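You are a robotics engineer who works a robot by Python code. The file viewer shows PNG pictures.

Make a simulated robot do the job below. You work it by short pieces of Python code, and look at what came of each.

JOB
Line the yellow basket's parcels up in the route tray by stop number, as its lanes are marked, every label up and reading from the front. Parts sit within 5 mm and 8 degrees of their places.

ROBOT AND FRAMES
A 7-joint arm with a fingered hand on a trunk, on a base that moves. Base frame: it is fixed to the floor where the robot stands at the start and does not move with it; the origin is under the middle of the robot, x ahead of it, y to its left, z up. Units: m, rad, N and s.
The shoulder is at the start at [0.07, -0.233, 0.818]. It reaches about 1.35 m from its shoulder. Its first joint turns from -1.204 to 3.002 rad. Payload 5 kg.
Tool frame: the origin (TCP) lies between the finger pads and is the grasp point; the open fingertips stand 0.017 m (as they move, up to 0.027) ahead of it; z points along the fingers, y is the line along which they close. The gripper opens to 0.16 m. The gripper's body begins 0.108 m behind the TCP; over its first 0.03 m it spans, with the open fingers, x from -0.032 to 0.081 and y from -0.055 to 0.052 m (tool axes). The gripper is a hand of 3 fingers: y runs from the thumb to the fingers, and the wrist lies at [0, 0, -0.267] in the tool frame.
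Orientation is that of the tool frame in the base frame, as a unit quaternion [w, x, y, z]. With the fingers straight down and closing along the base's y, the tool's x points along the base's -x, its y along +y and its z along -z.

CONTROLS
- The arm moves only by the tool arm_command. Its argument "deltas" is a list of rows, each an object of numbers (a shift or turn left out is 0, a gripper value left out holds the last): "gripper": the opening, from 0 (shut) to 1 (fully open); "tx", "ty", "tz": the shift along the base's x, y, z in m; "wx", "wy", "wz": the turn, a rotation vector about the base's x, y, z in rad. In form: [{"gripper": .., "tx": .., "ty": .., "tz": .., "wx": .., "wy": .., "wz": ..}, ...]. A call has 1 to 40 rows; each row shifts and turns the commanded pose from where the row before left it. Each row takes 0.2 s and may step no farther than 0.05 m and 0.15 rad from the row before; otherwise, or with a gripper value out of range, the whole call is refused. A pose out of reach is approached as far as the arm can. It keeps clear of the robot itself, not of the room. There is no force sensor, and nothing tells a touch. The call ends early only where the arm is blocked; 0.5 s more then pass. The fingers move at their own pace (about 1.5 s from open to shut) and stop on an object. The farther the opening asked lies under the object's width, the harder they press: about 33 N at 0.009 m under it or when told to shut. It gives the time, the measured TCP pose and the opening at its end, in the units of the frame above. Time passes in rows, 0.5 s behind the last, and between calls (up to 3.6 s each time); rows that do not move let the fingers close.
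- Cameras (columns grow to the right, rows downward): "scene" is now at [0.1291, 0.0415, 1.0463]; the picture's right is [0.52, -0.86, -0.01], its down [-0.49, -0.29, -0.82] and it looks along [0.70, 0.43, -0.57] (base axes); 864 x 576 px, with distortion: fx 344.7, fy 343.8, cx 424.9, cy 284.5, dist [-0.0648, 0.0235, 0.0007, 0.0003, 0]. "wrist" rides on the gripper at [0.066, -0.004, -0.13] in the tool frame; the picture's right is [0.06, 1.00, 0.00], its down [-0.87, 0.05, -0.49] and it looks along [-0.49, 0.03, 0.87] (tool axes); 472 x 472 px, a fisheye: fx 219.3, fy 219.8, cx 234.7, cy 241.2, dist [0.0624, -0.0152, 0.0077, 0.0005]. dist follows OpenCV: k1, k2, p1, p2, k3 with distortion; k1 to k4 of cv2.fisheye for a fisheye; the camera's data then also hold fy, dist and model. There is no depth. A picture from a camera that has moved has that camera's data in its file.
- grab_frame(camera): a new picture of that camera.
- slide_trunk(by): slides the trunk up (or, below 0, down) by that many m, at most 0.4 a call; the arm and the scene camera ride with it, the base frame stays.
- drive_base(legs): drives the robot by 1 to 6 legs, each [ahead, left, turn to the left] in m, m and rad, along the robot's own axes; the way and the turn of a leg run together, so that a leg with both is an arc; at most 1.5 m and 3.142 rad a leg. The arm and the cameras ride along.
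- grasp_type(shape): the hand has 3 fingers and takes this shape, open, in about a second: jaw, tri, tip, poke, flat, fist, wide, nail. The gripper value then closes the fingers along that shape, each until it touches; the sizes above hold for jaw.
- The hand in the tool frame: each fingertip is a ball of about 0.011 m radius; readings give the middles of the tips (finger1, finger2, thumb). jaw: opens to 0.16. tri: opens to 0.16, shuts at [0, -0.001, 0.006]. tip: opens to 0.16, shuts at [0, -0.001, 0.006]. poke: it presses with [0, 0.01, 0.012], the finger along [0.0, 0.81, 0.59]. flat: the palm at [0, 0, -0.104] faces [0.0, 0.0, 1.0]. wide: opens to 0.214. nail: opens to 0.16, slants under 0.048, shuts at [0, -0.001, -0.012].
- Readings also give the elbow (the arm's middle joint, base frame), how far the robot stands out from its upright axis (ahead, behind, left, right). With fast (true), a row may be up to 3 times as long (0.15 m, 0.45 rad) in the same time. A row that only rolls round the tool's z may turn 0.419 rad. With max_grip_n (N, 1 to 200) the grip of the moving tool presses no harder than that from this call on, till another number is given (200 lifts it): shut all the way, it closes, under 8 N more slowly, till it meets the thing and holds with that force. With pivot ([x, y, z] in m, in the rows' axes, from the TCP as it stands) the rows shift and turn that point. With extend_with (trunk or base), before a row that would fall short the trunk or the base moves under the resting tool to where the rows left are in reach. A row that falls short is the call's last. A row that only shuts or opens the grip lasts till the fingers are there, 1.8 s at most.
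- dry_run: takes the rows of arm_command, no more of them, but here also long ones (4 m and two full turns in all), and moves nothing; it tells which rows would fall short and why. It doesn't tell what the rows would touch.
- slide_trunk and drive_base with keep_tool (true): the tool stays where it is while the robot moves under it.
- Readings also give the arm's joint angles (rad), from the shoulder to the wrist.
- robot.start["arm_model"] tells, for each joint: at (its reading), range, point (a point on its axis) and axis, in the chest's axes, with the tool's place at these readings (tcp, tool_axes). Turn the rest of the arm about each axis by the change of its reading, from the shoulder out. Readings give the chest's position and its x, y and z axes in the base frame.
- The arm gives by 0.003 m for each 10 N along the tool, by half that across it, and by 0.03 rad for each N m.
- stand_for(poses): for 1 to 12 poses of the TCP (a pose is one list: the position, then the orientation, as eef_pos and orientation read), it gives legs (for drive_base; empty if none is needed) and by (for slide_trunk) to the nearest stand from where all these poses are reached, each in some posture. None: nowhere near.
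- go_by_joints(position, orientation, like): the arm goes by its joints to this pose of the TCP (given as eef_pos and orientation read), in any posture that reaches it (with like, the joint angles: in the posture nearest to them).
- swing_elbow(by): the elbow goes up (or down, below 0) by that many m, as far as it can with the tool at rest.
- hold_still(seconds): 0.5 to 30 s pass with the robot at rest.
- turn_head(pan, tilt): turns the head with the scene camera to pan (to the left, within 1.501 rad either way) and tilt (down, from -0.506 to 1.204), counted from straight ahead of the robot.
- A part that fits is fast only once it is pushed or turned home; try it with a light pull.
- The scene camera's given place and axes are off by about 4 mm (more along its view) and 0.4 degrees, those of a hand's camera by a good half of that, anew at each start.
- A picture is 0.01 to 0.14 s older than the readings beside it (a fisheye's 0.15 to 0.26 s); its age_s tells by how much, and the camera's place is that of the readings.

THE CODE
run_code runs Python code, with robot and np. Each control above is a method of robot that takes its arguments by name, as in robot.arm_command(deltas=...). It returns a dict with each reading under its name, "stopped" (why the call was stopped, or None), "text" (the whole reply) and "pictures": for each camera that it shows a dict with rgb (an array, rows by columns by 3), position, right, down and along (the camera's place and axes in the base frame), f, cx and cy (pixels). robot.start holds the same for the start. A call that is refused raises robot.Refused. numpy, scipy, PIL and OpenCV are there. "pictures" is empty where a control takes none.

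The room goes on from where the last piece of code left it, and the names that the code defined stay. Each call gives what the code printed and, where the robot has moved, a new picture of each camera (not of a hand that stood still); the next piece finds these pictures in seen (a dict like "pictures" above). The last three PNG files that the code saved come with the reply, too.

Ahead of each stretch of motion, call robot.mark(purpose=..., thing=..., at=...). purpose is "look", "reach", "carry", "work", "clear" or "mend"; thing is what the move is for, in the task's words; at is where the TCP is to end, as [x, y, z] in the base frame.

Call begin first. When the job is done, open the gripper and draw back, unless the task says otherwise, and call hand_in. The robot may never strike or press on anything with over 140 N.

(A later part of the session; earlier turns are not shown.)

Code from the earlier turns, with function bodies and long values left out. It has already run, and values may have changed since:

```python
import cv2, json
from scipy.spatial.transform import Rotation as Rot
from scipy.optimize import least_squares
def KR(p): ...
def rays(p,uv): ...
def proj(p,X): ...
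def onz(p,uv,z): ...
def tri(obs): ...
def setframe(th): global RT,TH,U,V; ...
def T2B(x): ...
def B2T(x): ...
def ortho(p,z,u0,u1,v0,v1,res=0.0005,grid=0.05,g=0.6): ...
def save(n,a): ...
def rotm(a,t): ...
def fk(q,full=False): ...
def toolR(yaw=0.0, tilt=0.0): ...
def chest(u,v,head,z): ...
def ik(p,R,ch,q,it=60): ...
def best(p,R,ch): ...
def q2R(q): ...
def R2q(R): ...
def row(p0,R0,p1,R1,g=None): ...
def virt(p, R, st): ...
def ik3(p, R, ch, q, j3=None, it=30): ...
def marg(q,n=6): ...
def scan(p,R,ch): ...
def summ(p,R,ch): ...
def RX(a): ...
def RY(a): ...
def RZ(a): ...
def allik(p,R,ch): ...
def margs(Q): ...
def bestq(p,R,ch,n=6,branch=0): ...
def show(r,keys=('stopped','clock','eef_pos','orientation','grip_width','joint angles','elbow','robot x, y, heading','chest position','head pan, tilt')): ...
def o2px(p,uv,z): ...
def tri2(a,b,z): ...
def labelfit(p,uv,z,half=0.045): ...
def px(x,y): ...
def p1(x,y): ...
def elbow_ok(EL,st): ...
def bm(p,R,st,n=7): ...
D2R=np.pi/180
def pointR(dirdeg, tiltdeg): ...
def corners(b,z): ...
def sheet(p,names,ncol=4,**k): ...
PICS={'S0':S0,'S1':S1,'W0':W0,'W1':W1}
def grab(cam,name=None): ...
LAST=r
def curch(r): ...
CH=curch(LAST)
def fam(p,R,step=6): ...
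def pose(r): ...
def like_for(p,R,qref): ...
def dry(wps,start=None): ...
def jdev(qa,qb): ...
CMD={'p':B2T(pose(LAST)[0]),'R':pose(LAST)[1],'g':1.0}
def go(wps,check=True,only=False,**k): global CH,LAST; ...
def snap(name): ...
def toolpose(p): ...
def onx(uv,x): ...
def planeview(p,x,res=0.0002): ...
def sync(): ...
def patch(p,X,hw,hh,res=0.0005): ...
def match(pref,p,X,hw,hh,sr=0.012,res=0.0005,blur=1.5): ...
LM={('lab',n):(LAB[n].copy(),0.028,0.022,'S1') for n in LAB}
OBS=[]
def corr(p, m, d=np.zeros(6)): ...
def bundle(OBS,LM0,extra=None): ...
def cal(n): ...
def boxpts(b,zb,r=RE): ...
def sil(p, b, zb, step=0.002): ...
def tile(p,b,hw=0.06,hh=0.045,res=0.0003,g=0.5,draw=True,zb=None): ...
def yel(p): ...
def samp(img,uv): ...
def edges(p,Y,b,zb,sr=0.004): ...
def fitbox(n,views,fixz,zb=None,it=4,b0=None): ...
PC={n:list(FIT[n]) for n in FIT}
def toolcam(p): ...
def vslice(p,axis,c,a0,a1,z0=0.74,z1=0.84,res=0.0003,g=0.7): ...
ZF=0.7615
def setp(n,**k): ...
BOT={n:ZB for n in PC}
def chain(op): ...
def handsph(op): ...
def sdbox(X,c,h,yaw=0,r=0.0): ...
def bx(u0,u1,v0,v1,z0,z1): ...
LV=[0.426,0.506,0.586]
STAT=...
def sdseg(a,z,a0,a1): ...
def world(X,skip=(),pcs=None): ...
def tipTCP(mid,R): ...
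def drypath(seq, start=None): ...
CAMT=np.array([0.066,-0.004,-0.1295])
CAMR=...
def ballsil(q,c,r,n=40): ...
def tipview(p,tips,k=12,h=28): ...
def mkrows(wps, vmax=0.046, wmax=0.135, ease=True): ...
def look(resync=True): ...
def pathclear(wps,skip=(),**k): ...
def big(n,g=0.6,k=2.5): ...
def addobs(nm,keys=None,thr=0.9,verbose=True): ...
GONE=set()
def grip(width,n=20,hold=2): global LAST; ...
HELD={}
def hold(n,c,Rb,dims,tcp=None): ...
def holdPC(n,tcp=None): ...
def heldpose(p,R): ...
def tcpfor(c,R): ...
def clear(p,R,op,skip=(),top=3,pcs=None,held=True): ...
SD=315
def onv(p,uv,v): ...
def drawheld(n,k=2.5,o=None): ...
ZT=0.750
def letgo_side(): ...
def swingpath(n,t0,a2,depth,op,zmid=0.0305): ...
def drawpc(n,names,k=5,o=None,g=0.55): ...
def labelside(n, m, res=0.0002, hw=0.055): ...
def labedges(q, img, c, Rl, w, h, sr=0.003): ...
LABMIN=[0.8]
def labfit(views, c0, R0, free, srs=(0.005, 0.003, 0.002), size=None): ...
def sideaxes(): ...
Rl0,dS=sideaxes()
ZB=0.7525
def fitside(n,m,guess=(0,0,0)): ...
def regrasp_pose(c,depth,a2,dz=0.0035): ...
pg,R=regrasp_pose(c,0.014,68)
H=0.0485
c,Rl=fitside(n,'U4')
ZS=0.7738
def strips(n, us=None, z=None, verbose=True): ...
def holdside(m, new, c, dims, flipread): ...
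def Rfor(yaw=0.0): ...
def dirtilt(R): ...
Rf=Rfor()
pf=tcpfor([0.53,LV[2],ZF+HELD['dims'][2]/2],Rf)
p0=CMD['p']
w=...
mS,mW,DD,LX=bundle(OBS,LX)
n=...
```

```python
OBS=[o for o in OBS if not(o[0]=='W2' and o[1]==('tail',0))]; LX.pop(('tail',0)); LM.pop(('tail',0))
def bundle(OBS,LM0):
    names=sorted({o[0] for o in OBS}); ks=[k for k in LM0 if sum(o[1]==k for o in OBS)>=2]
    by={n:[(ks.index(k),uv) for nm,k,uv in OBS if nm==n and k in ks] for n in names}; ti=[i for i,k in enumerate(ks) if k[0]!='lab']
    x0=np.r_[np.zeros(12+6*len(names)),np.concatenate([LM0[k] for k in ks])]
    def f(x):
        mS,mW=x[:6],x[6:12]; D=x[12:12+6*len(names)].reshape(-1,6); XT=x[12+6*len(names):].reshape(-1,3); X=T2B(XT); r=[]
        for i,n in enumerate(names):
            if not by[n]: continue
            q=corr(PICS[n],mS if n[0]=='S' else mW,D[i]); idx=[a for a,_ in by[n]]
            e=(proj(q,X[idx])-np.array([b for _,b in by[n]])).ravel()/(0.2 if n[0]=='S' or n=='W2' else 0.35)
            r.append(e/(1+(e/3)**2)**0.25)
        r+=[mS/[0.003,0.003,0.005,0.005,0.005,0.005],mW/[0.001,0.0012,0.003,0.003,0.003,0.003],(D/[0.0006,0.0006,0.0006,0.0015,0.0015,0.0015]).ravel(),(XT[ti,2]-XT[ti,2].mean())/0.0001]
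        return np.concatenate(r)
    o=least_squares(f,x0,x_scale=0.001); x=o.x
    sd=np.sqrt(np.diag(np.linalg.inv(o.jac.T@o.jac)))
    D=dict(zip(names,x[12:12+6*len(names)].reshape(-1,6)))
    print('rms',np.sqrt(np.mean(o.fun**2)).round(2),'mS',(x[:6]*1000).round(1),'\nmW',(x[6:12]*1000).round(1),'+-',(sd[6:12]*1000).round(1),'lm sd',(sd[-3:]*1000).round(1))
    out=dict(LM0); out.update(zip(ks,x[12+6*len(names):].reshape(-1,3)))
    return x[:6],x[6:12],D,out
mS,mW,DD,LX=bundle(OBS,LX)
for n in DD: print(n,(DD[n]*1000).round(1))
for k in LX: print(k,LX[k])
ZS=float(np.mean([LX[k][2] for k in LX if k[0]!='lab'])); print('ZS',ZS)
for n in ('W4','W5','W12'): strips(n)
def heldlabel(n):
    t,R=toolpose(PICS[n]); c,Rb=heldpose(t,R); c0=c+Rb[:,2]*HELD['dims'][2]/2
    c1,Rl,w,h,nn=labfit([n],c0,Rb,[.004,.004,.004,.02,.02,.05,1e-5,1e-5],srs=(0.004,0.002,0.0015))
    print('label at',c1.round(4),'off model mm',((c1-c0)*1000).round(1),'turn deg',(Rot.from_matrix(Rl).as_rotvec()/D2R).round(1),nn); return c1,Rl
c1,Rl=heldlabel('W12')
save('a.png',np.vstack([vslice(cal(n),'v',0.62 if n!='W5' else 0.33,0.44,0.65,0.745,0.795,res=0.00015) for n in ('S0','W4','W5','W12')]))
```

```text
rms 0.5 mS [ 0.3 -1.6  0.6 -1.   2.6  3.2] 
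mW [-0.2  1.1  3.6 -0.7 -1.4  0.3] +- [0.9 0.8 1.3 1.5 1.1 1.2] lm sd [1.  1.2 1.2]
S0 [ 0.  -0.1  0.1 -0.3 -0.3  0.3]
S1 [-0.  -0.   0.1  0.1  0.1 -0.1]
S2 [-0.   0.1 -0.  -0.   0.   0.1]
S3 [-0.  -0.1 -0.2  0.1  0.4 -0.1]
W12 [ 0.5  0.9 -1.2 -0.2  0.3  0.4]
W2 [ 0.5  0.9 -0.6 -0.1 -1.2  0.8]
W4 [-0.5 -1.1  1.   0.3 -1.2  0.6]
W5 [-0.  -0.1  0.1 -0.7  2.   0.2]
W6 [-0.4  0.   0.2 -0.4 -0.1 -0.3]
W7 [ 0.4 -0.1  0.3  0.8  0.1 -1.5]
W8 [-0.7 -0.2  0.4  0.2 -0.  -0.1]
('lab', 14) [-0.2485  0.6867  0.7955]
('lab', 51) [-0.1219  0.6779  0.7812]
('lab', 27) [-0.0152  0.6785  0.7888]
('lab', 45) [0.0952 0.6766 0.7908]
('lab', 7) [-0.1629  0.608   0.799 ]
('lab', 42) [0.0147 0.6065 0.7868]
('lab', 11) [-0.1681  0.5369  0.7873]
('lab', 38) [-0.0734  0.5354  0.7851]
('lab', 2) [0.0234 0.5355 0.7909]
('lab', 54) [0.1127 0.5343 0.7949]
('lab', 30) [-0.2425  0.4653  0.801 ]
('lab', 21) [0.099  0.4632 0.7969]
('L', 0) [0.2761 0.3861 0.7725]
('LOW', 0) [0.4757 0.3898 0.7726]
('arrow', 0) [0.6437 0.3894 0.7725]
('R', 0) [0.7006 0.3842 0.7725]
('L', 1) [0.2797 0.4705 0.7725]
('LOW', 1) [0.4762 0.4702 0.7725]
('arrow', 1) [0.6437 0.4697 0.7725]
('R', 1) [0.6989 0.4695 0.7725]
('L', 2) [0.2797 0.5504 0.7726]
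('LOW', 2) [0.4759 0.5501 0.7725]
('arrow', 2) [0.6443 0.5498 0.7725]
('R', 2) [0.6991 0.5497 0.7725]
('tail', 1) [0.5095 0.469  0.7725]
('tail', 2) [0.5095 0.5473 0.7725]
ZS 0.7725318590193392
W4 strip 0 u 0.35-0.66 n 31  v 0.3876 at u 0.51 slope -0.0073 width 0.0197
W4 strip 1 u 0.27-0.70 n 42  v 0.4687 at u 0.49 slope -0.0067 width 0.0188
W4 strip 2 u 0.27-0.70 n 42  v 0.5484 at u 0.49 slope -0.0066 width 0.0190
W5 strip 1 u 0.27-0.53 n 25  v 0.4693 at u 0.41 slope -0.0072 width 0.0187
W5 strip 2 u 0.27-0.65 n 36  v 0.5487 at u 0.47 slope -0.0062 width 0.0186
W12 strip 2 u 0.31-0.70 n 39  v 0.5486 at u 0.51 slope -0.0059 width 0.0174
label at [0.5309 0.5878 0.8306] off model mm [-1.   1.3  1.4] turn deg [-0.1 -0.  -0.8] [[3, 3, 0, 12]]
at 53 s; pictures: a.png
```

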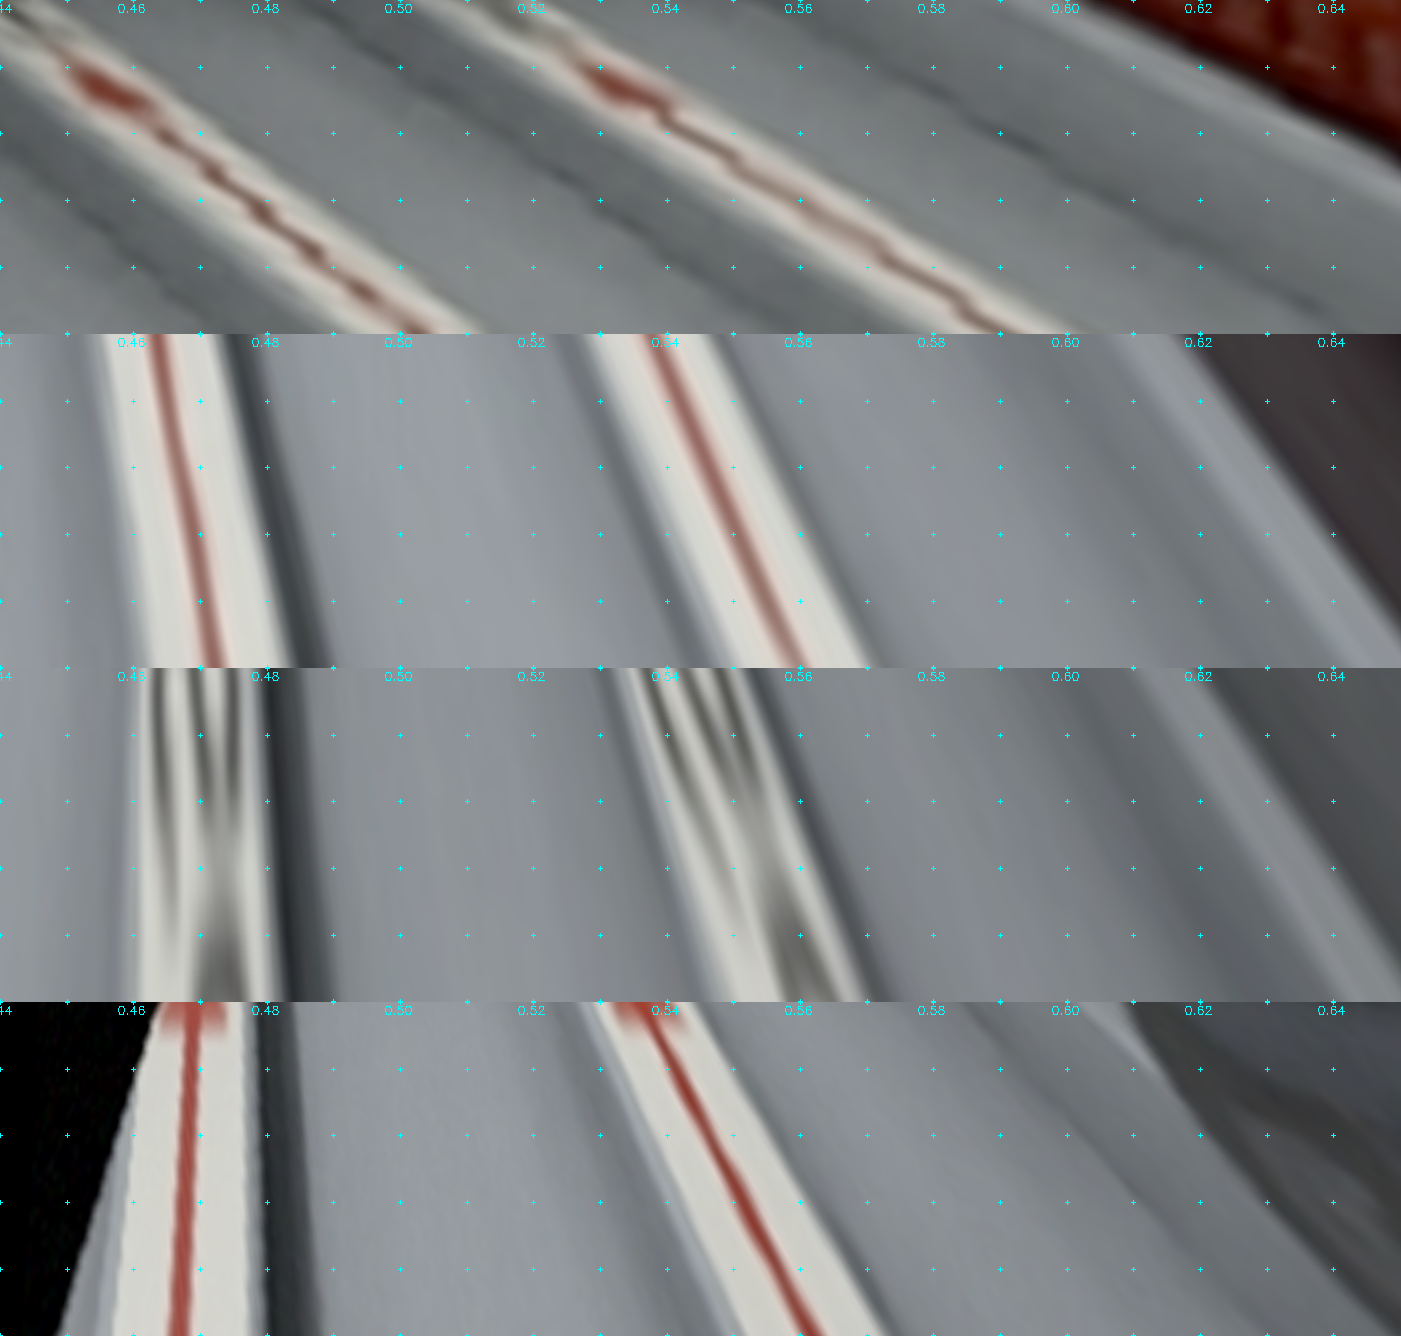

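```python
def LVf(i,u): return 0.5485-0.0066*(u-0.5)-0.0799*(2-i)+0.0397
TYAW=-0.38; ZF=0.7615; ZB=0.752; TU0,TU1=0.2485,0.7245
def settray():
    dv=LVf(0,0.49)-0.426
    STAT.update({'trayfloor':bx(TU0-0.011,TU1+0.011,0.3745+dv,0.627+dv,ZT,ZF),'div1':bx(TU0,TU1,0.3745+dv,0.397+dv,ZF,ZS),'div2':bx(TU0,TU1,0.455+dv,0.477+dv,ZF,ZS),'div3':bx(TU0,TU1,0.535+dv,0.557+dv,ZF,ZS),
    'back':bx(TU0-0.011,TU1+0.011,0.615+dv,0.627+dv,ZF,0.782),'endL':bx(TU0-0.011,TU0,0.3745+dv,0.627+dv,ZF,0.782),'endR':bx(TU1,TU1+0.011,0.3745+dv,0.627+dv,ZF,0.782)})
settray()
STAT.update({'bfloor':bx(-0.312,0.166,0.424,0.716,ZT,ZB),'rimF':bx(-0.351,0.205,0.388,0.406,0.80,0.8095),'rimB':bx(-0.351,0.205,0.734,0.752,0.80,0.8095),'rimL':bx(-0.351,-0.332,0.388,0.752,0.80,0.8095),'rimR':bx(0.186,0.205,0.388,0.752,0.80,0.8095),'hanL':bx(-0.351,-0.334,0.492,0.647,0.80,0.8225),'hanR':bx(0.188,0.205,0.492,0.647,0.80,0.8225)})
for n in PC:
    BOT[n]=ZB
    if isinstance(n,str): PC[n][0]-=0.0004; PC[n][1]+=0.0028 if n!='U1' else 0.0015; PC[n][5]-=0.0016
    else: X=LX[('lab',n)]; setp(n,u=X[0],v=X[1],top=X[2]-0.0002)
def toolpose(p):
    if isinstance(p,str): p=corr(PICS[p],np.zeros(6),DD.get(p,np.zeros(6)))
    R=KR(p)[1].T@CAMR; return B2T(p['position']-R@CAMT),R
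# held pose again from the picture at the turning spot, with the new calibration
t,R=toolpose('W11'); c,Rb=heldpose(t,R); c0=c+Rb[:,2]*HELD['dims'][2]/2
c1,Rl,w_,h_,nn=labfit(['W11'],c0,Rb,[.004,.004,.004,.002,.02,.002,1e-5,1e-5]); print(c1,(c1-c0)*1000,nn)
hold(47,c1-Rb[:,2]*HELD['dims'][2]/2,Rb,HELD['dims'],(t,R))
CMD['p'],CMD['R']=toolpose('W12')
Rf=Rfor(TYAW); pf=tcpfor([0.53,LVf(2,0.53),ZF+HELD['dims'][2]/2],Rf); print((pf-CMD['p'])*1000)
w=[(pf+[0,0,0.012],Rf,None,0.012),(pf,Rf,None,0.008)]; print(pathclear(w,ease=False))
go(w,ease=False); n=look(); heldlabel(n)
save('b.png',drawheld(n))
```

```text
[0.8558 0.4344 0.7748] [-0.0061 -0.4995 -2.1665] [[3, 8, 0, 12]]
held 47 centre in tool mm [-0.8 -1.4 17.9] dims [0.061  0.053  0.0485]
[ -1.02    -0.2312 -20.2794]
([(0.0, 'trayfloor', 'held', 2), (1.9, 'div3', 'held', 1), (2.8, 'back', 'held', 0), (11.5, 'table', 'held', 2)], 3)
t 54.5 rows 3 at [0.5299 0.5793 0.8024] err mm [ 1.2 -1.3  0.4] deg [-0.1 -0.  -0.1] grip 0.0584 q [ 1.21  1.51 -2.2   1.96 -0.24 -0.51  0.33] elbow [0.75 0.28 1.47] 
W13 tcp by camera [0.5275 0.5797 0.8021] off mm [-1.2 -0.8  0.1] deg [-0.02  0.   -0.11]
label at [0.5287 0.5866 0.8106] off model mm [-0.1 -0.6  0.5] turn deg [-0.   0.1 -1.1] [[2, 2, 0, 12]]
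at 54 s; pictures: scene, wrist, b.png
```

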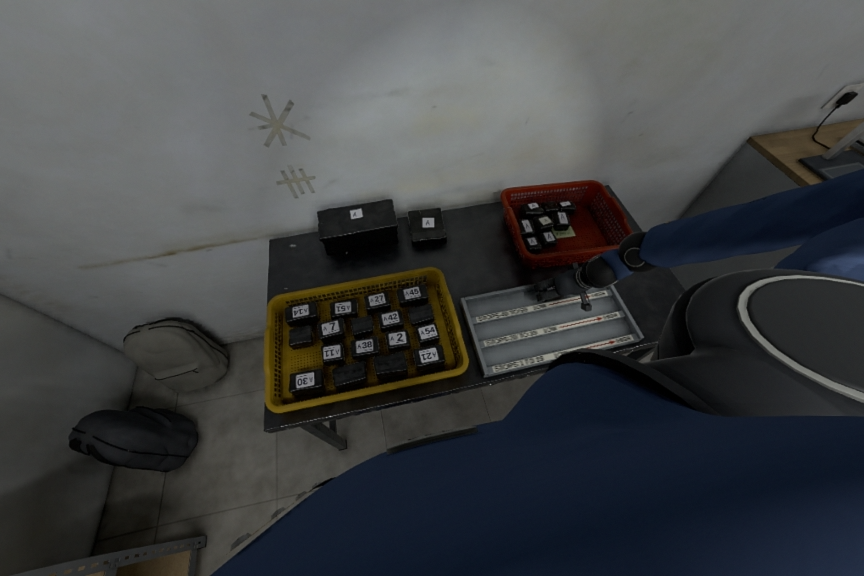

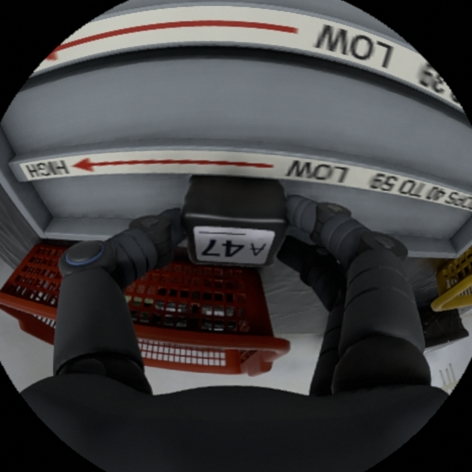

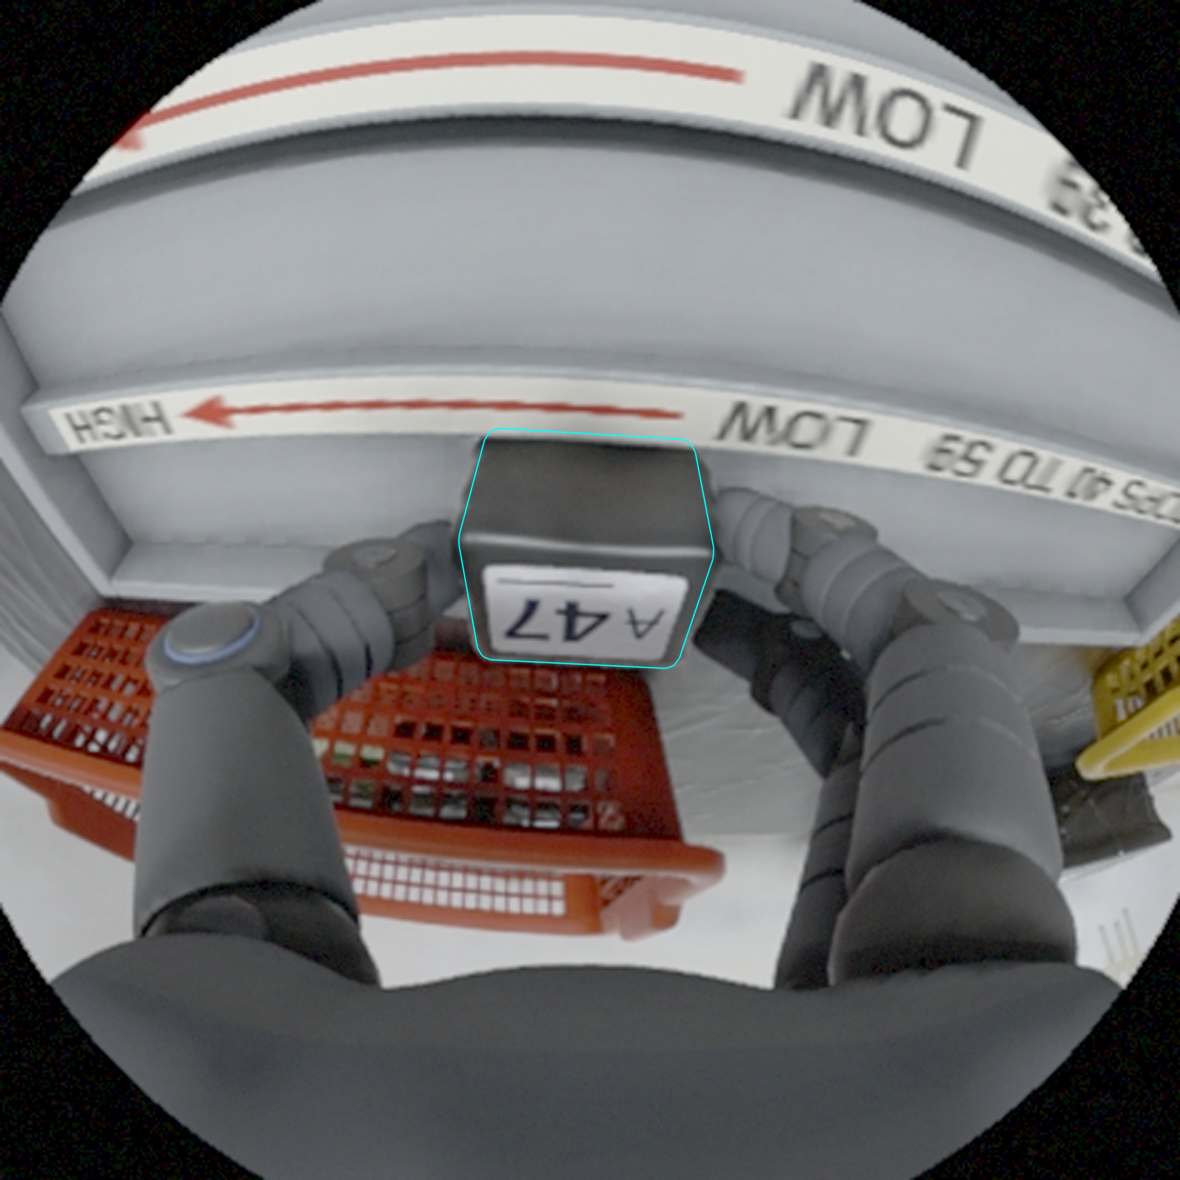

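```python
def letgo():
    c,Rb=heldpose(CMD['p'],CMD['R']); n=HELD['n']; L,D,H=HELD['dims']
    PC[n]=[c[0],c[1],np.degrees(np.arctan2(Rb[1,0],Rb[0,0])),L,D,ZF+H]; BOT[n]=ZF; HELD.clear(); return n
def safego(w,skip=(),tol=0.0,**k):
    pc=pathclear(w,skip,**{a:k[a] for a in k if a!='max_grip_n'}); print('clear',pc)
    assert pc[0][0][0]>=-tol,'model says it touches'
    return go(w,**k)
def labedges(q,img,c,Rl,w,h,sr=0.003):
    out=[]; ts=np.arange(-sr,sr+1e-9,0.00015)
    for ax,sg,hl,hn in((0,1,h,w),(0,-1,h,w),(1,1,w,h),(1,-1,w,h)):
        for a in np.linspace(-0.38,0.38,12)*hl:
            P=c+Rl[:,1-ax]*a+np.outer(sg*(hn/2+ts),Rl[:,ax]); uv=proj(q,T2B(P)); pr=samp(img,uv[None])[0]
            d=-np.gradient(pr); hi=pr[:len(pr)//2].max(); lo=pr[len(pr)//2:].min()
            if hi<1.4*lo or hi<LABMIN[0]*np.percentile(samp(img,proj(q,T2B(c+np.outer(np.linspace(-0.4,0.4,30)*w,Rl[:,0])+0.42*h*Rl[:,1]*-1))[None])[0],85): continue
            k=np.argmax(d)
            if k<3 or k>len(ts)-4: continue
            ww=np.maximum(d-0.5*d[k],0); ww[np.abs(np.arange(len(ts))-k)>9]=0; t=(ww*np.arange(len(ts))).sum()/ww.sum()
            out.append((np.array([np.interp(t,np.arange(len(ts)),uv[:,0]),np.interp(t,np.arange(len(ts)),uv[:,1])]),ax,sg))
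    return out
LABMIN[0]=0.6
ca,_=heldlabel('W13')
robot.mark(purpose='clear',thing='parcel 47',at=T2B(CMD['p']+[0,0,0.07]).round(3).tolist())
grip(0.072); n=look(); cb,_=heldlabel(n); print('sank mm',(cb-ca)*1000); letgo()
b=PC['U6']; Rp=pointR(270+b[2],15); pg=tipTCP([b[0],b[1]+0.003,b[5]-0.0095],Rp)
p0=CMD['p']
w=[(p0+[0,-0.005,0.045],CMD['R'],None,0.03),(p0+[-0.05,-0.02,0.08],pointR(270,-18),0.08),((0.15,0.49,0.875),pointR(270,3),0.092),(pg+[0.02,0,0.065],Rp,None),(pg+[0,0,0.04],Rp,None,0.03)]
robot.mark(purpose='reach',thing="label-down parcel in the basket's front row",at=T2B(pg).round(3).tolist())
safego(w); n=look(); addobs(n)
save('a.png',sheet(cal(n),['U6',21,'U5',2,38,54,42,'U3'])); save('b.png',big(n))
```

```text
label at [0.5288 0.5867 0.8105] off model mm [-0.  -0.5  0.4] turn deg [-0.1 -0.2 -1.6] [[5, 6, 0, 12]]
t 55.6 grip 0.0713 tips [[0.0154, 0.0459, 0.0064], [-0.0153, 0.0457, 0.0061], [0.0, -0.0481, 0.0048]] 
W14 tcp by camera [0.5273 0.5797 0.8023] off mm [-0.1 -0.   0.2] deg [-0.01 -0.01  0.01]
label at [0.529  0.5928 0.8057] off model mm [ 0.3  5.6 -4.6] turn deg [-0.1 -0.8 -1.1] [[7, 6, 0, 8]]
sank mm [ 0.1894  6.1275 -4.7853]
clear ([(4.1, 47, 'th0', 0), (19.8, 'U6', 'f20', 17), (20.0, 'div3', 'f10', 0), (20.0, 21, 'th0', 17)], 18)
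t 60.3 rows 18 at [-0.0099  0.4696  0.8314] err mm [0.6 0.5 0.4] deg [0.4 0.1 0.1] grip 0.0911 q [ 1.24  0.55 -1.94  1.98 -1.16 -0.22  1.61] elbow [0.38 0.62 1.34] 
W15 tcp by camera [-0.01    0.4691  0.8317] off mm [0.5 0.  0.7] deg [ 0.32 -0.03  0.16]
W15  ('lab', 42) 0.95 [1.7 0.5]; ('lab', 2) 0.96 [1.7 0. ]; ('lab', 30) 0.95 [-0.3 -0.7];
at 60 s; pictures: scene, wrist, a.png, b.png
```

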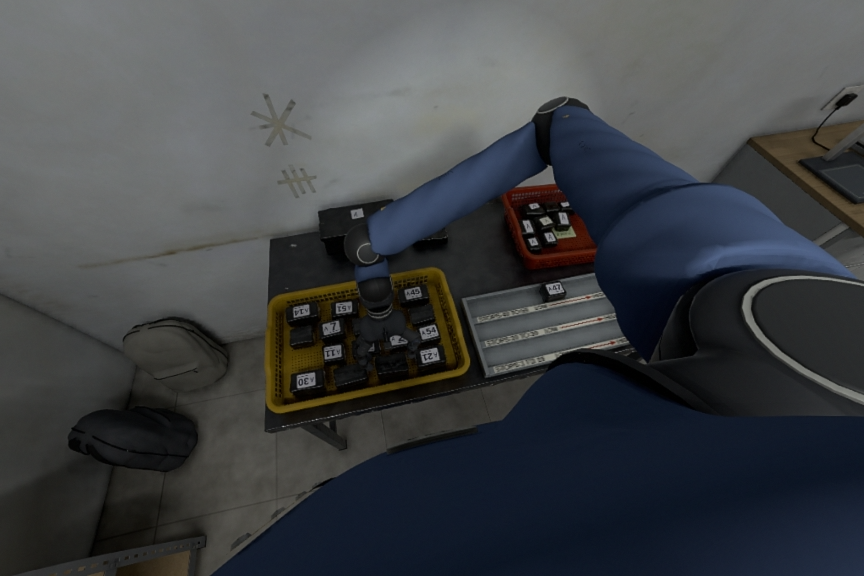

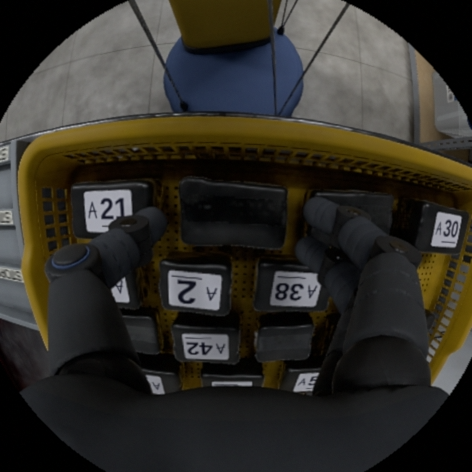

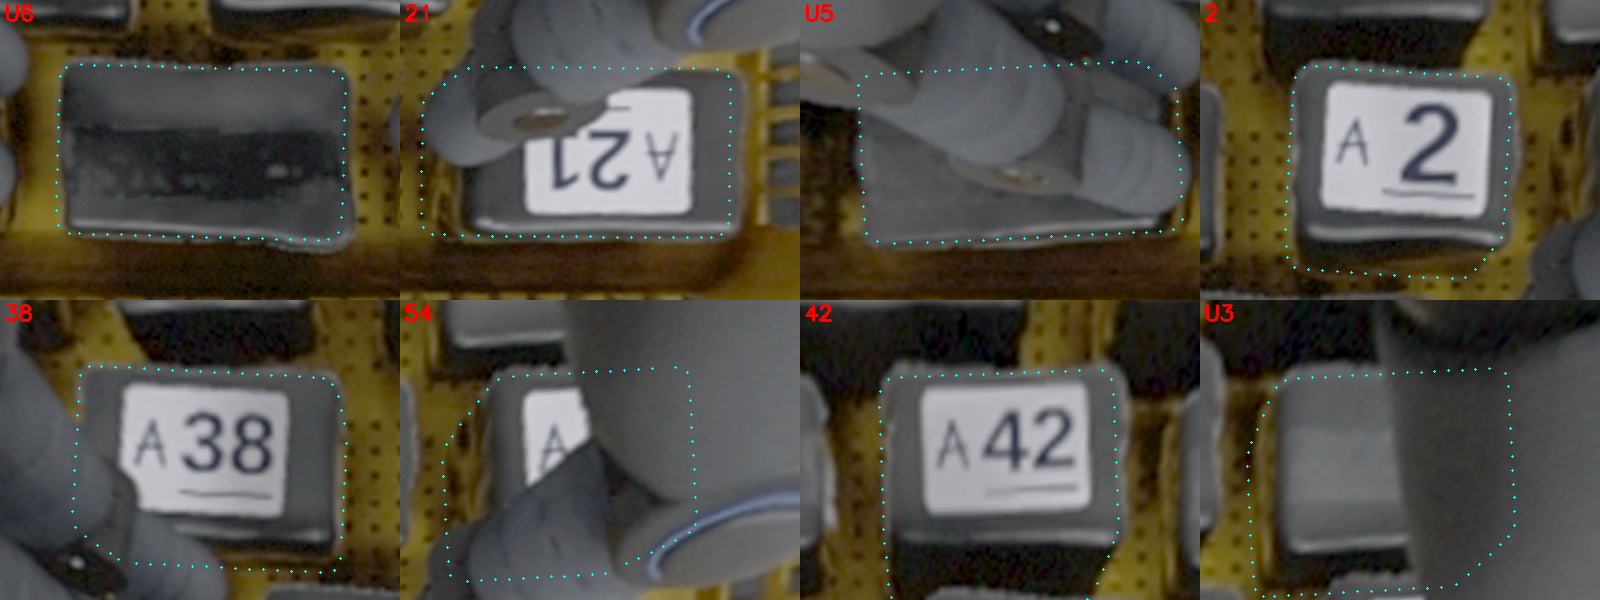

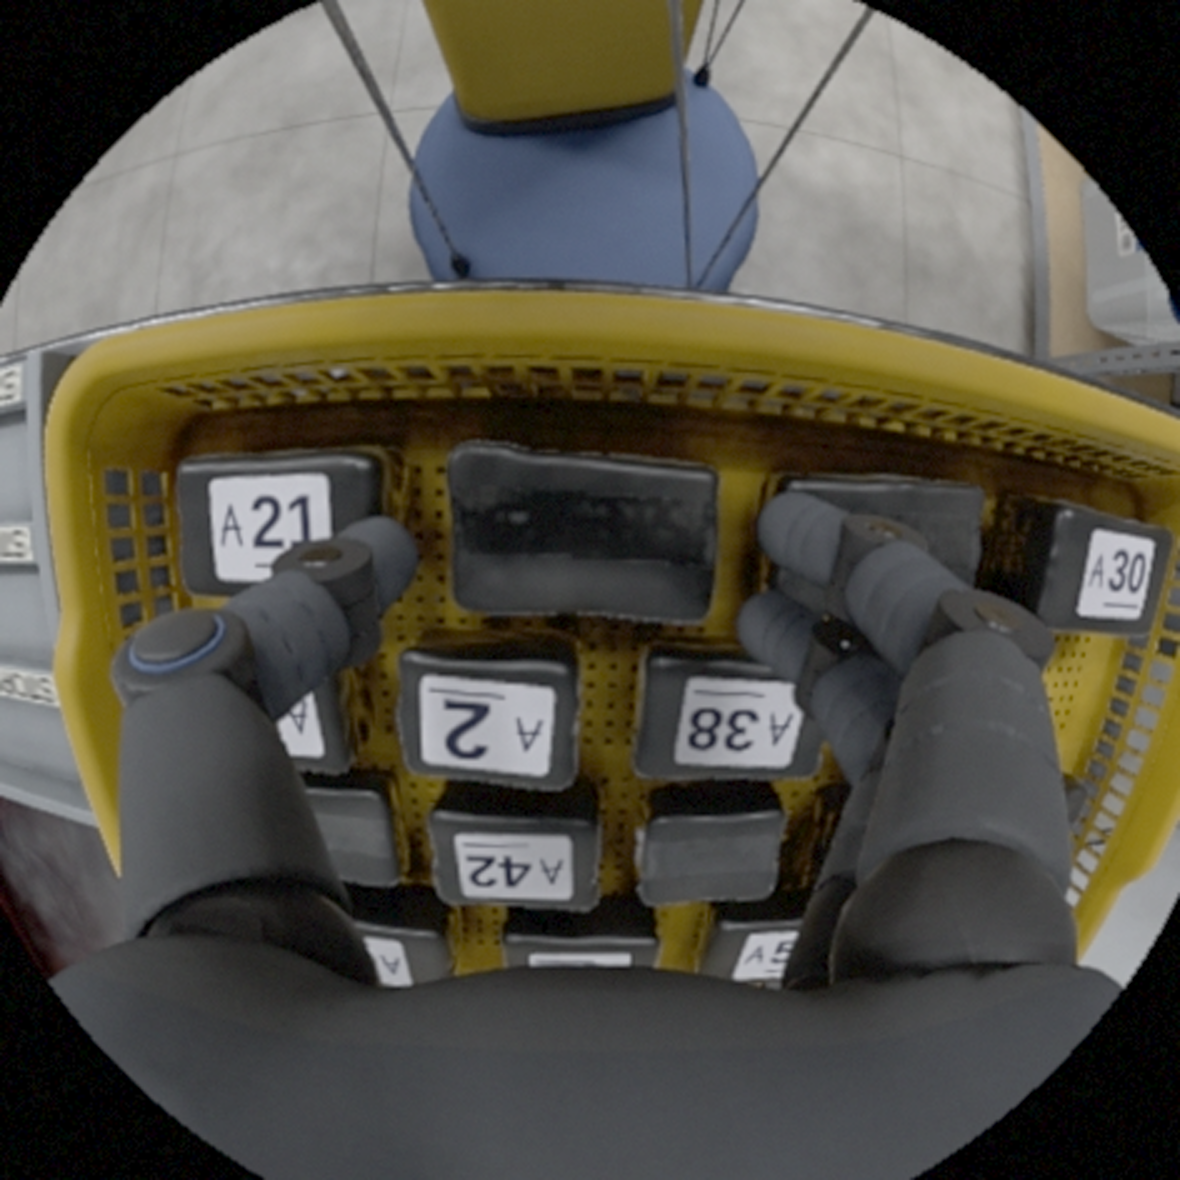

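```python
a=PICS['W13']['rgb'].mean(2).astype(np.float32); b_=PICS['W14']['rgb'].mean(2).astype(np.float32)
def shift(a,b,y0,y1,x0,x1):
    M=np.eye(2,3,dtype=np.float32); M[0,2]=x0; M[1,2]=y0
    cc,M=cv2.findTransformECC(a[y0:y1,x0:x1],b,M,cv2.MOTION_TRANSLATION); return (M[:,2]-[x0,y0]).round(2),round(cc,3)
print('label shift px',shift(a,b_,222,266,194,274),'strip shift px',shift(a,b_,150,172,240,350))
def align(n,rot=False,thr=0.9):
    obs=[(k,uv) for nm,k,uv in OBS if nm==n and k not in GONE]
    if not obs: addobs(n,thr=thr); obs=[(k,uv) for nm,k,uv in OBS if nm==n]
    if not obs: print('no marks'); return
    X=T2B([LX[k] for k,_ in obs]); uv=np.array([u for _,u in obs]); sig=np.array([.001]*3+[.0015]*3)
    def f(d):
        e=(proj(corr(PICS[n],mW,d),X)-uv).ravel()/0.4; return np.r_[e/(1+(e/2)**2)**0.25,d/sig]
    o=least_squares(f,np.zeros(6),x_scale=sig); t0=toolpose(PICS[n])[0]; DD[n]=o.x; t,R=toolpose(n)
    print('aligned by mm',((t-t0)*1000).round(1),'with',len(obs),'marks, rms px',round(float(np.sqrt(np.mean((proj(cal(n),X)-uv)**2))),2)); CMD['p'],CMD['R']=t,R
align('W15')
def pushsim(seq,verbose=True):
    # seq of (p,R,opening); parcels slide along u where the hand would cut into them
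    pcs={k:list(v) for k,v in PC.items()}; log={}; prev=seq[0]; stat={}
    for si,cur in enumerate(seq[1:]):
        N=max(int(max(np.linalg.norm(cur[0]-prev[0]),abs(cur[2]-prev[2]))/0.001),1); rv=Rot.from_matrix(cur[1]@prev[1].T).as_rotvec()
        for t in (np.arange(N)+1)/N:
            p=prev[0]+(cur[0]-prev[0])*t; R=Rot.from_rotvec(rv*t).as_matrix()@prev[1]; op=prev[2]+(cur[2]-prev[2])*t
            P,r,tag=handsph(op); X=p+B2T(P@R.T); o=world(X,pcs=pcs)
            for k,d in o.items():
                d=d-r; i=np.argmin(d)
                if k not in pcs:
                    if d[i]<stat.get(k,(0.004,))[0]: stat[k]=(d[i],tag[i],si)
                    continue
                if d[i]>=0: continue
                sg=-np.sign(X[i,0]-pcs[k][0]); gz=(world(X[i:i+1]+[0,0,1e-4],pcs={k:pcs[k]})[k][0]-r[i]-d[i])/1e-4; tot=0
                while (world(X,pcs={k:pcs[k]})[k]-r).min()<0 and abs(tot)<0.01: pcs[k][0]+=sg*0.0002; tot+=sg*0.0002
                e=log.setdefault((si,k,tag[i][:2]),[0,0,0]); e[0]+=tot; e[1]=max(e[1],np.degrees(np.arcsin(np.clip(gz,-1,1)))); e[2]=(cur[0]-prev[0])[2]
        prev=cur
    if verbose:
        for k,e in log.items(): print('  leg',k,'pushed %.1f mm, steepest contact %.0f deg, leg dz %.0f mm'%(e[0]*1000,e[1],e[2]*1000))
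        print('  static',{k:(round(v[0]*1000,1),)+v[1:] for k,v in stat.items()})
    return pcs
Z=lambda z:np.array([0,0,z]); Ux=lambda u:np.array([u,0,0])
setp('U6',L=0.087,u=PC['U6'][0]+0.0002); b=PC['U6']; pg=tipTCP([b[0],b[1]+0.003,b[5]-0.009],Rp)
for h in (0.016,0.013,0.010,0.007,0.004,0): print(h,clear(pg+Z(h),Rp,0.090))
seq=[(pg+Z(0.03),Rp,0.089),(pg+Z(0.009),Rp,0.089),(pg+Z(0.009),Rp,0.101),(pg,Rp,0.091)]
pcs=pushsim(seq); print(clear(pg,Rp,0.091,pcs=pcs))
save('a.png',sheet(cal('W15'),['U6',21,2,38]))
```

```text
label shift px (array([-0.16, -5.99]), 0.978) strip shift px (array([-0.58, -0.08]), 0.998)
aligned by mm [-1.4  0.6 -1.1] with 3 marks, rms px 0.14
0.016 [(1.8, 21, 'th0'), (2.8, 'U6', 'f20'), (14.3, 'U5', 'f20')]
0.013 [(0.4, 21, 'th0'), (1.8, 'U6', 'f20'), (12.4, 'U5', 'f20')]
0.01 [(-0.7, 21, 'th0'), (1.4, 'U6', 'f20'), (10.7, 'U5', 'f20')]
0.007 [(-1.8, 21, 'th0'), (1.4, 'U6', 'f20'), (9.1, 'U5', 'f20')]
0.004 [(-2.9, 21, 'th0'), (1.2, 'U6', 'th0'), (7.4, 'U5', 'f20')]
0 [(-4.3, 21, 'th0'), (1.2, 'U6', 'th0'), (5.3, 'U5', 'f20')]
  leg (0, 21, 'th') pushed 0.8 mm, steepest contact 23 deg, leg dz -21 mm
  leg (1, 21, 'th') pushed 5.8 mm, steepest contact 19 deg, leg dz 0 mm
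  static {}
[(1.4, 21, 'th0'), (1.7, 'U6', 'th0'), (4.9, 'U5', 'f20')]
at 60 s; pictures: a.png
```

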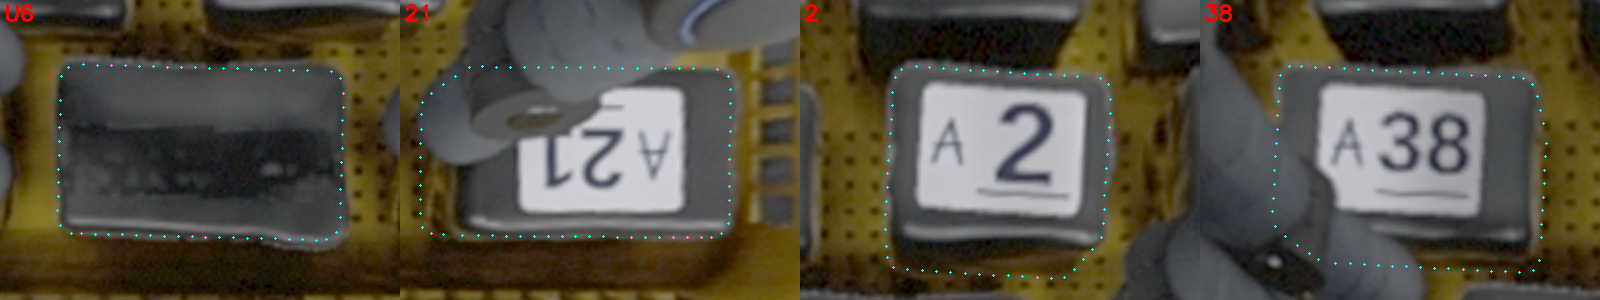

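```python
save('a.png',np.hstack([big('W13',0.5,6)[950:1700,950:1850],big('W14',0.5,6)[950:1700,950:1850]]))
S8=grab('scene','S8')
for n in ('W13','W14'):
    addobs(n,thr=0.88); p_,R_=CMD['p'],CMD['R']; align(n); CMD['p'],CMD['R']=p_,R_
for vs in (['W14'],['W14','S8'],['W13']):
    c,Rl,w_,h_,nn=labfit(vs,[0.529,0.587,0.806 if vs!=['W13'] else 0.81],np.eye(3),[.004,.004,.004,.003,.003,.05,1e-5,1e-5],srs=(0.004,0.003,0.002)); print(vs,c,nn)
save('b.png',np.hstack([ortho(cal(n),0.806,0.47,0.59,0.53,0.64,res=0.0002,grid=0.01) for n in('W14','S8')]))
for X,a,b_ in (((0.045,0.50),'W6','W15'),((-0.022,0.53),'W6','W15'),((-0.025,0.57),'W6','W15'),((0.045,0.46),'W6','W15'),((-0.212,0.50),'W7','W8'),((-0.212,0.6),'W7','W8'),((-0.25,0.53),'W15','S8')):
    sc=[]
    for z in np.arange(0.746,0.764,0.0005):
        A=patch(cal(a),[X[0],X[1],z],0.008,0.012,0.0004); B=patch(cal(b_),[X[0],X[1],z],0.008,0.012,0.0004)
        A=A-cv2.GaussianBlur(A,(0,0),5); B=B-cv2.GaussianBlur(B,(0,0),5); sc.append((np.corrcoef(A.ravel(),B.ravel())[0,1],z))
    print(X,a,b_,np.round(max(sc),4))
```

```text
W13  ('LOW', 1) 0.97 [-1.7 -0.2]; ('arrow', 2) 0.92 [0.6 0.4]; ('R', 2) 0.94 [0.9 0.4]; ('tail', 1) 0.98 [-1.7 -0.3];
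aligned by mm [ 1.1  0.3 -1.4] with 4 marks, rms px 0.23
W14  ('LOW', 1) 0.98 [-1.6 -0.5]; ('arrow', 2) 0.92 [1.4 0.5]; ('R', 2) 0.94 [2.  0.5]; ('tail', 1) 0.99 [-1.4 -0.5];
aligned by mm [ 0.7  0.5 -1.9] with 4 marks, rms px 0.25
['W14'] [0.5297 0.5871 0.8039] [[7, 7, 0, 12]]
['W14', 'S8'] [0.5296 0.5873 0.8035] [[7, 7, 0, 12], [8, 7, 7, 7]]
['W13'] [0.5299 0.5869 0.8091] [[5, 6, 0, 12]]
(0.045, 0.5) W6 W15 [0.5973 0.754 ]
(-0.022, 0.53) W6 W15 [0.845 0.752]
(-0.025, 0.57) W6 W15 [0.7861 0.753 ]
(0.045, 0.46) W6 W15 [0.5396 0.753 ]
(-0.212, 0.5) W7 W8 [0.8169 0.746 ]
(-0.212, 0.6) W7 W8 [0.2534 0.764 ]
(-0.25, 0.53) W15 S8 [0.3147 0.757 ]
at 60 s; pictures: a.png, b.png
```

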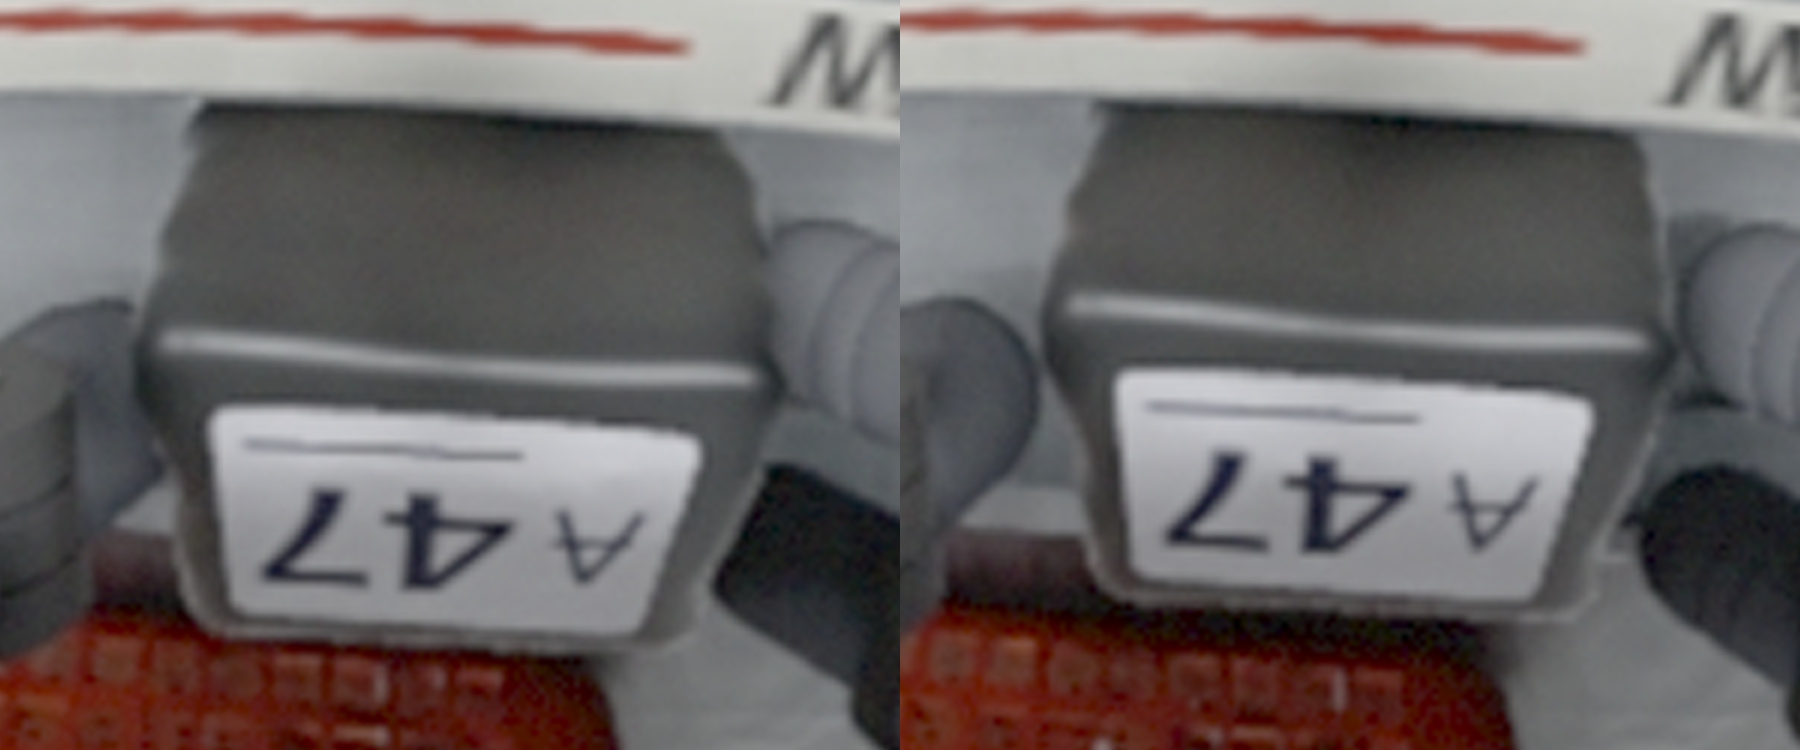

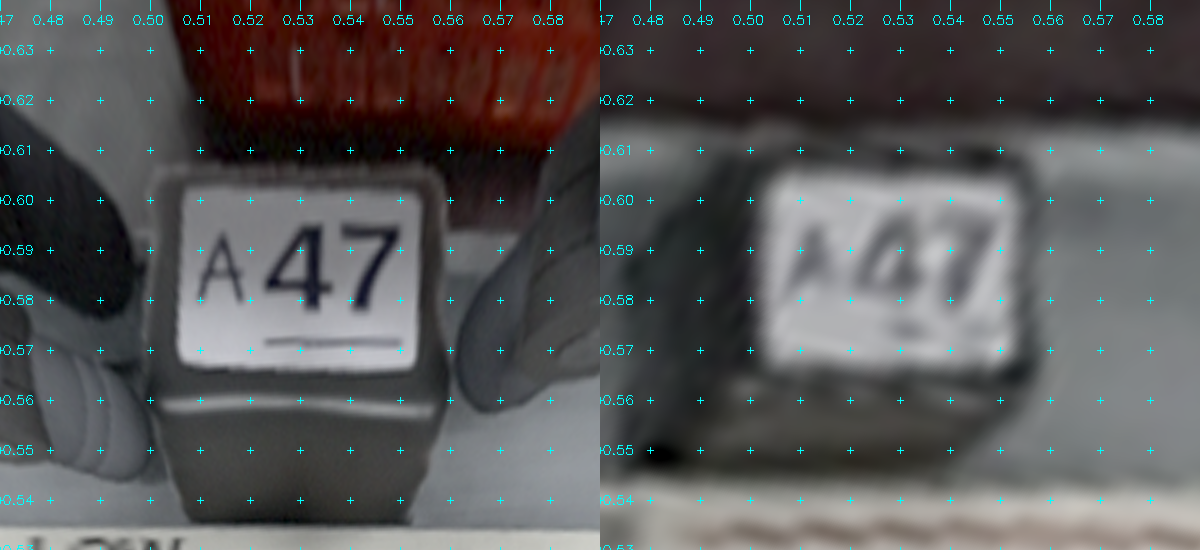

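```python
ZB=0.753; ZF=0.759; settray(); STAT['bfloor']=bx(-0.312,0.166,0.424,0.716,ZT,ZB)
for n in PC: BOT[n]=ZB
BOT[47]=ZF; PC[47]=[0.5297,0.5873,-1,0.061,0.053,0.8037]
def grasp(seq,width,step=0.015):
    global LAST
    w=[(p,R,op,step) for p,R,op in seq]; rows,path=mkrows(w,ease=False)
    return rows,path
def run(wps,close=None,force=20,**k):
    # rows along the waypoints, with a row of rest where asked (None), and a closing grip at the end
    global LAST,CH
    rows=[]; sv=dict(CMD)
    for w in wps:
        if w is None: rows.append({}); continue
        r_,path=mkrows([w],ease=False,**k); rows+=r_; CMD.update(p=path[-1][0],R=path[-1][1],g=path[-1][2])
    if close is not None: rows+=[{},{'gripper':float(close/0.16)}]; CMD['g']=close/0.16
    t=robot.dry_run(deltas=rows)['text'].split('\nfingertips')[0]
    if 'every row' not in t: CMD.update(sv); raise RuntimeError(t)
    r=robot.arm_command(deltas=rows,max_grip_n=force); LAST=r; CH=curch(r)
    print('t',r['clock'],'rows',len(rows),'at',B2T(pose(r)[0]).round(4),'grip',r['grip_width'],'tips',np.round(np.array(r['fingertips'])*1000,1).tolist(),'q',np.round(r['joint angles'],2),'STOP %s'%r['stopped'] if r['stopped'] else '')
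    return r
run([(pg+Z(0.02),Rp,0.0885,0.02),(pg+Z(0.010),Rp,None,0.01),None,(pg+Z(0.010),Rp,0.101),None,(pg+Z(0.010),Rp,0.091),(pg,Rp,None,0.01)],close=0.078)
n=look(); addobs(n,thr=0.93)
save('a.png',sheet(cal(n),['U6',21,2,38])); save('b.png',big(n))
```

```text
t 64.0 rows 9 at [-0.0075  0.469   0.7927] grip 0.0818 tips [[14.8, 52.0, 5.8], [-15.2, 52.4, 6.2], [-0.3, -53.1, 4.8]] q [ 1.19  0.54 -1.96  1.91 -1.11 -0.23  1.55] 
W16 tcp by camera [-0.0097  0.4683  0.7924] off mm [ 0.5 -0.8  0.9] deg [-0.26  0.15  0.06]
W16  ('lab', 2) 0.95 [0.6 0.8];
at 64 s; pictures: scene, wrist, a.png, b.png
```

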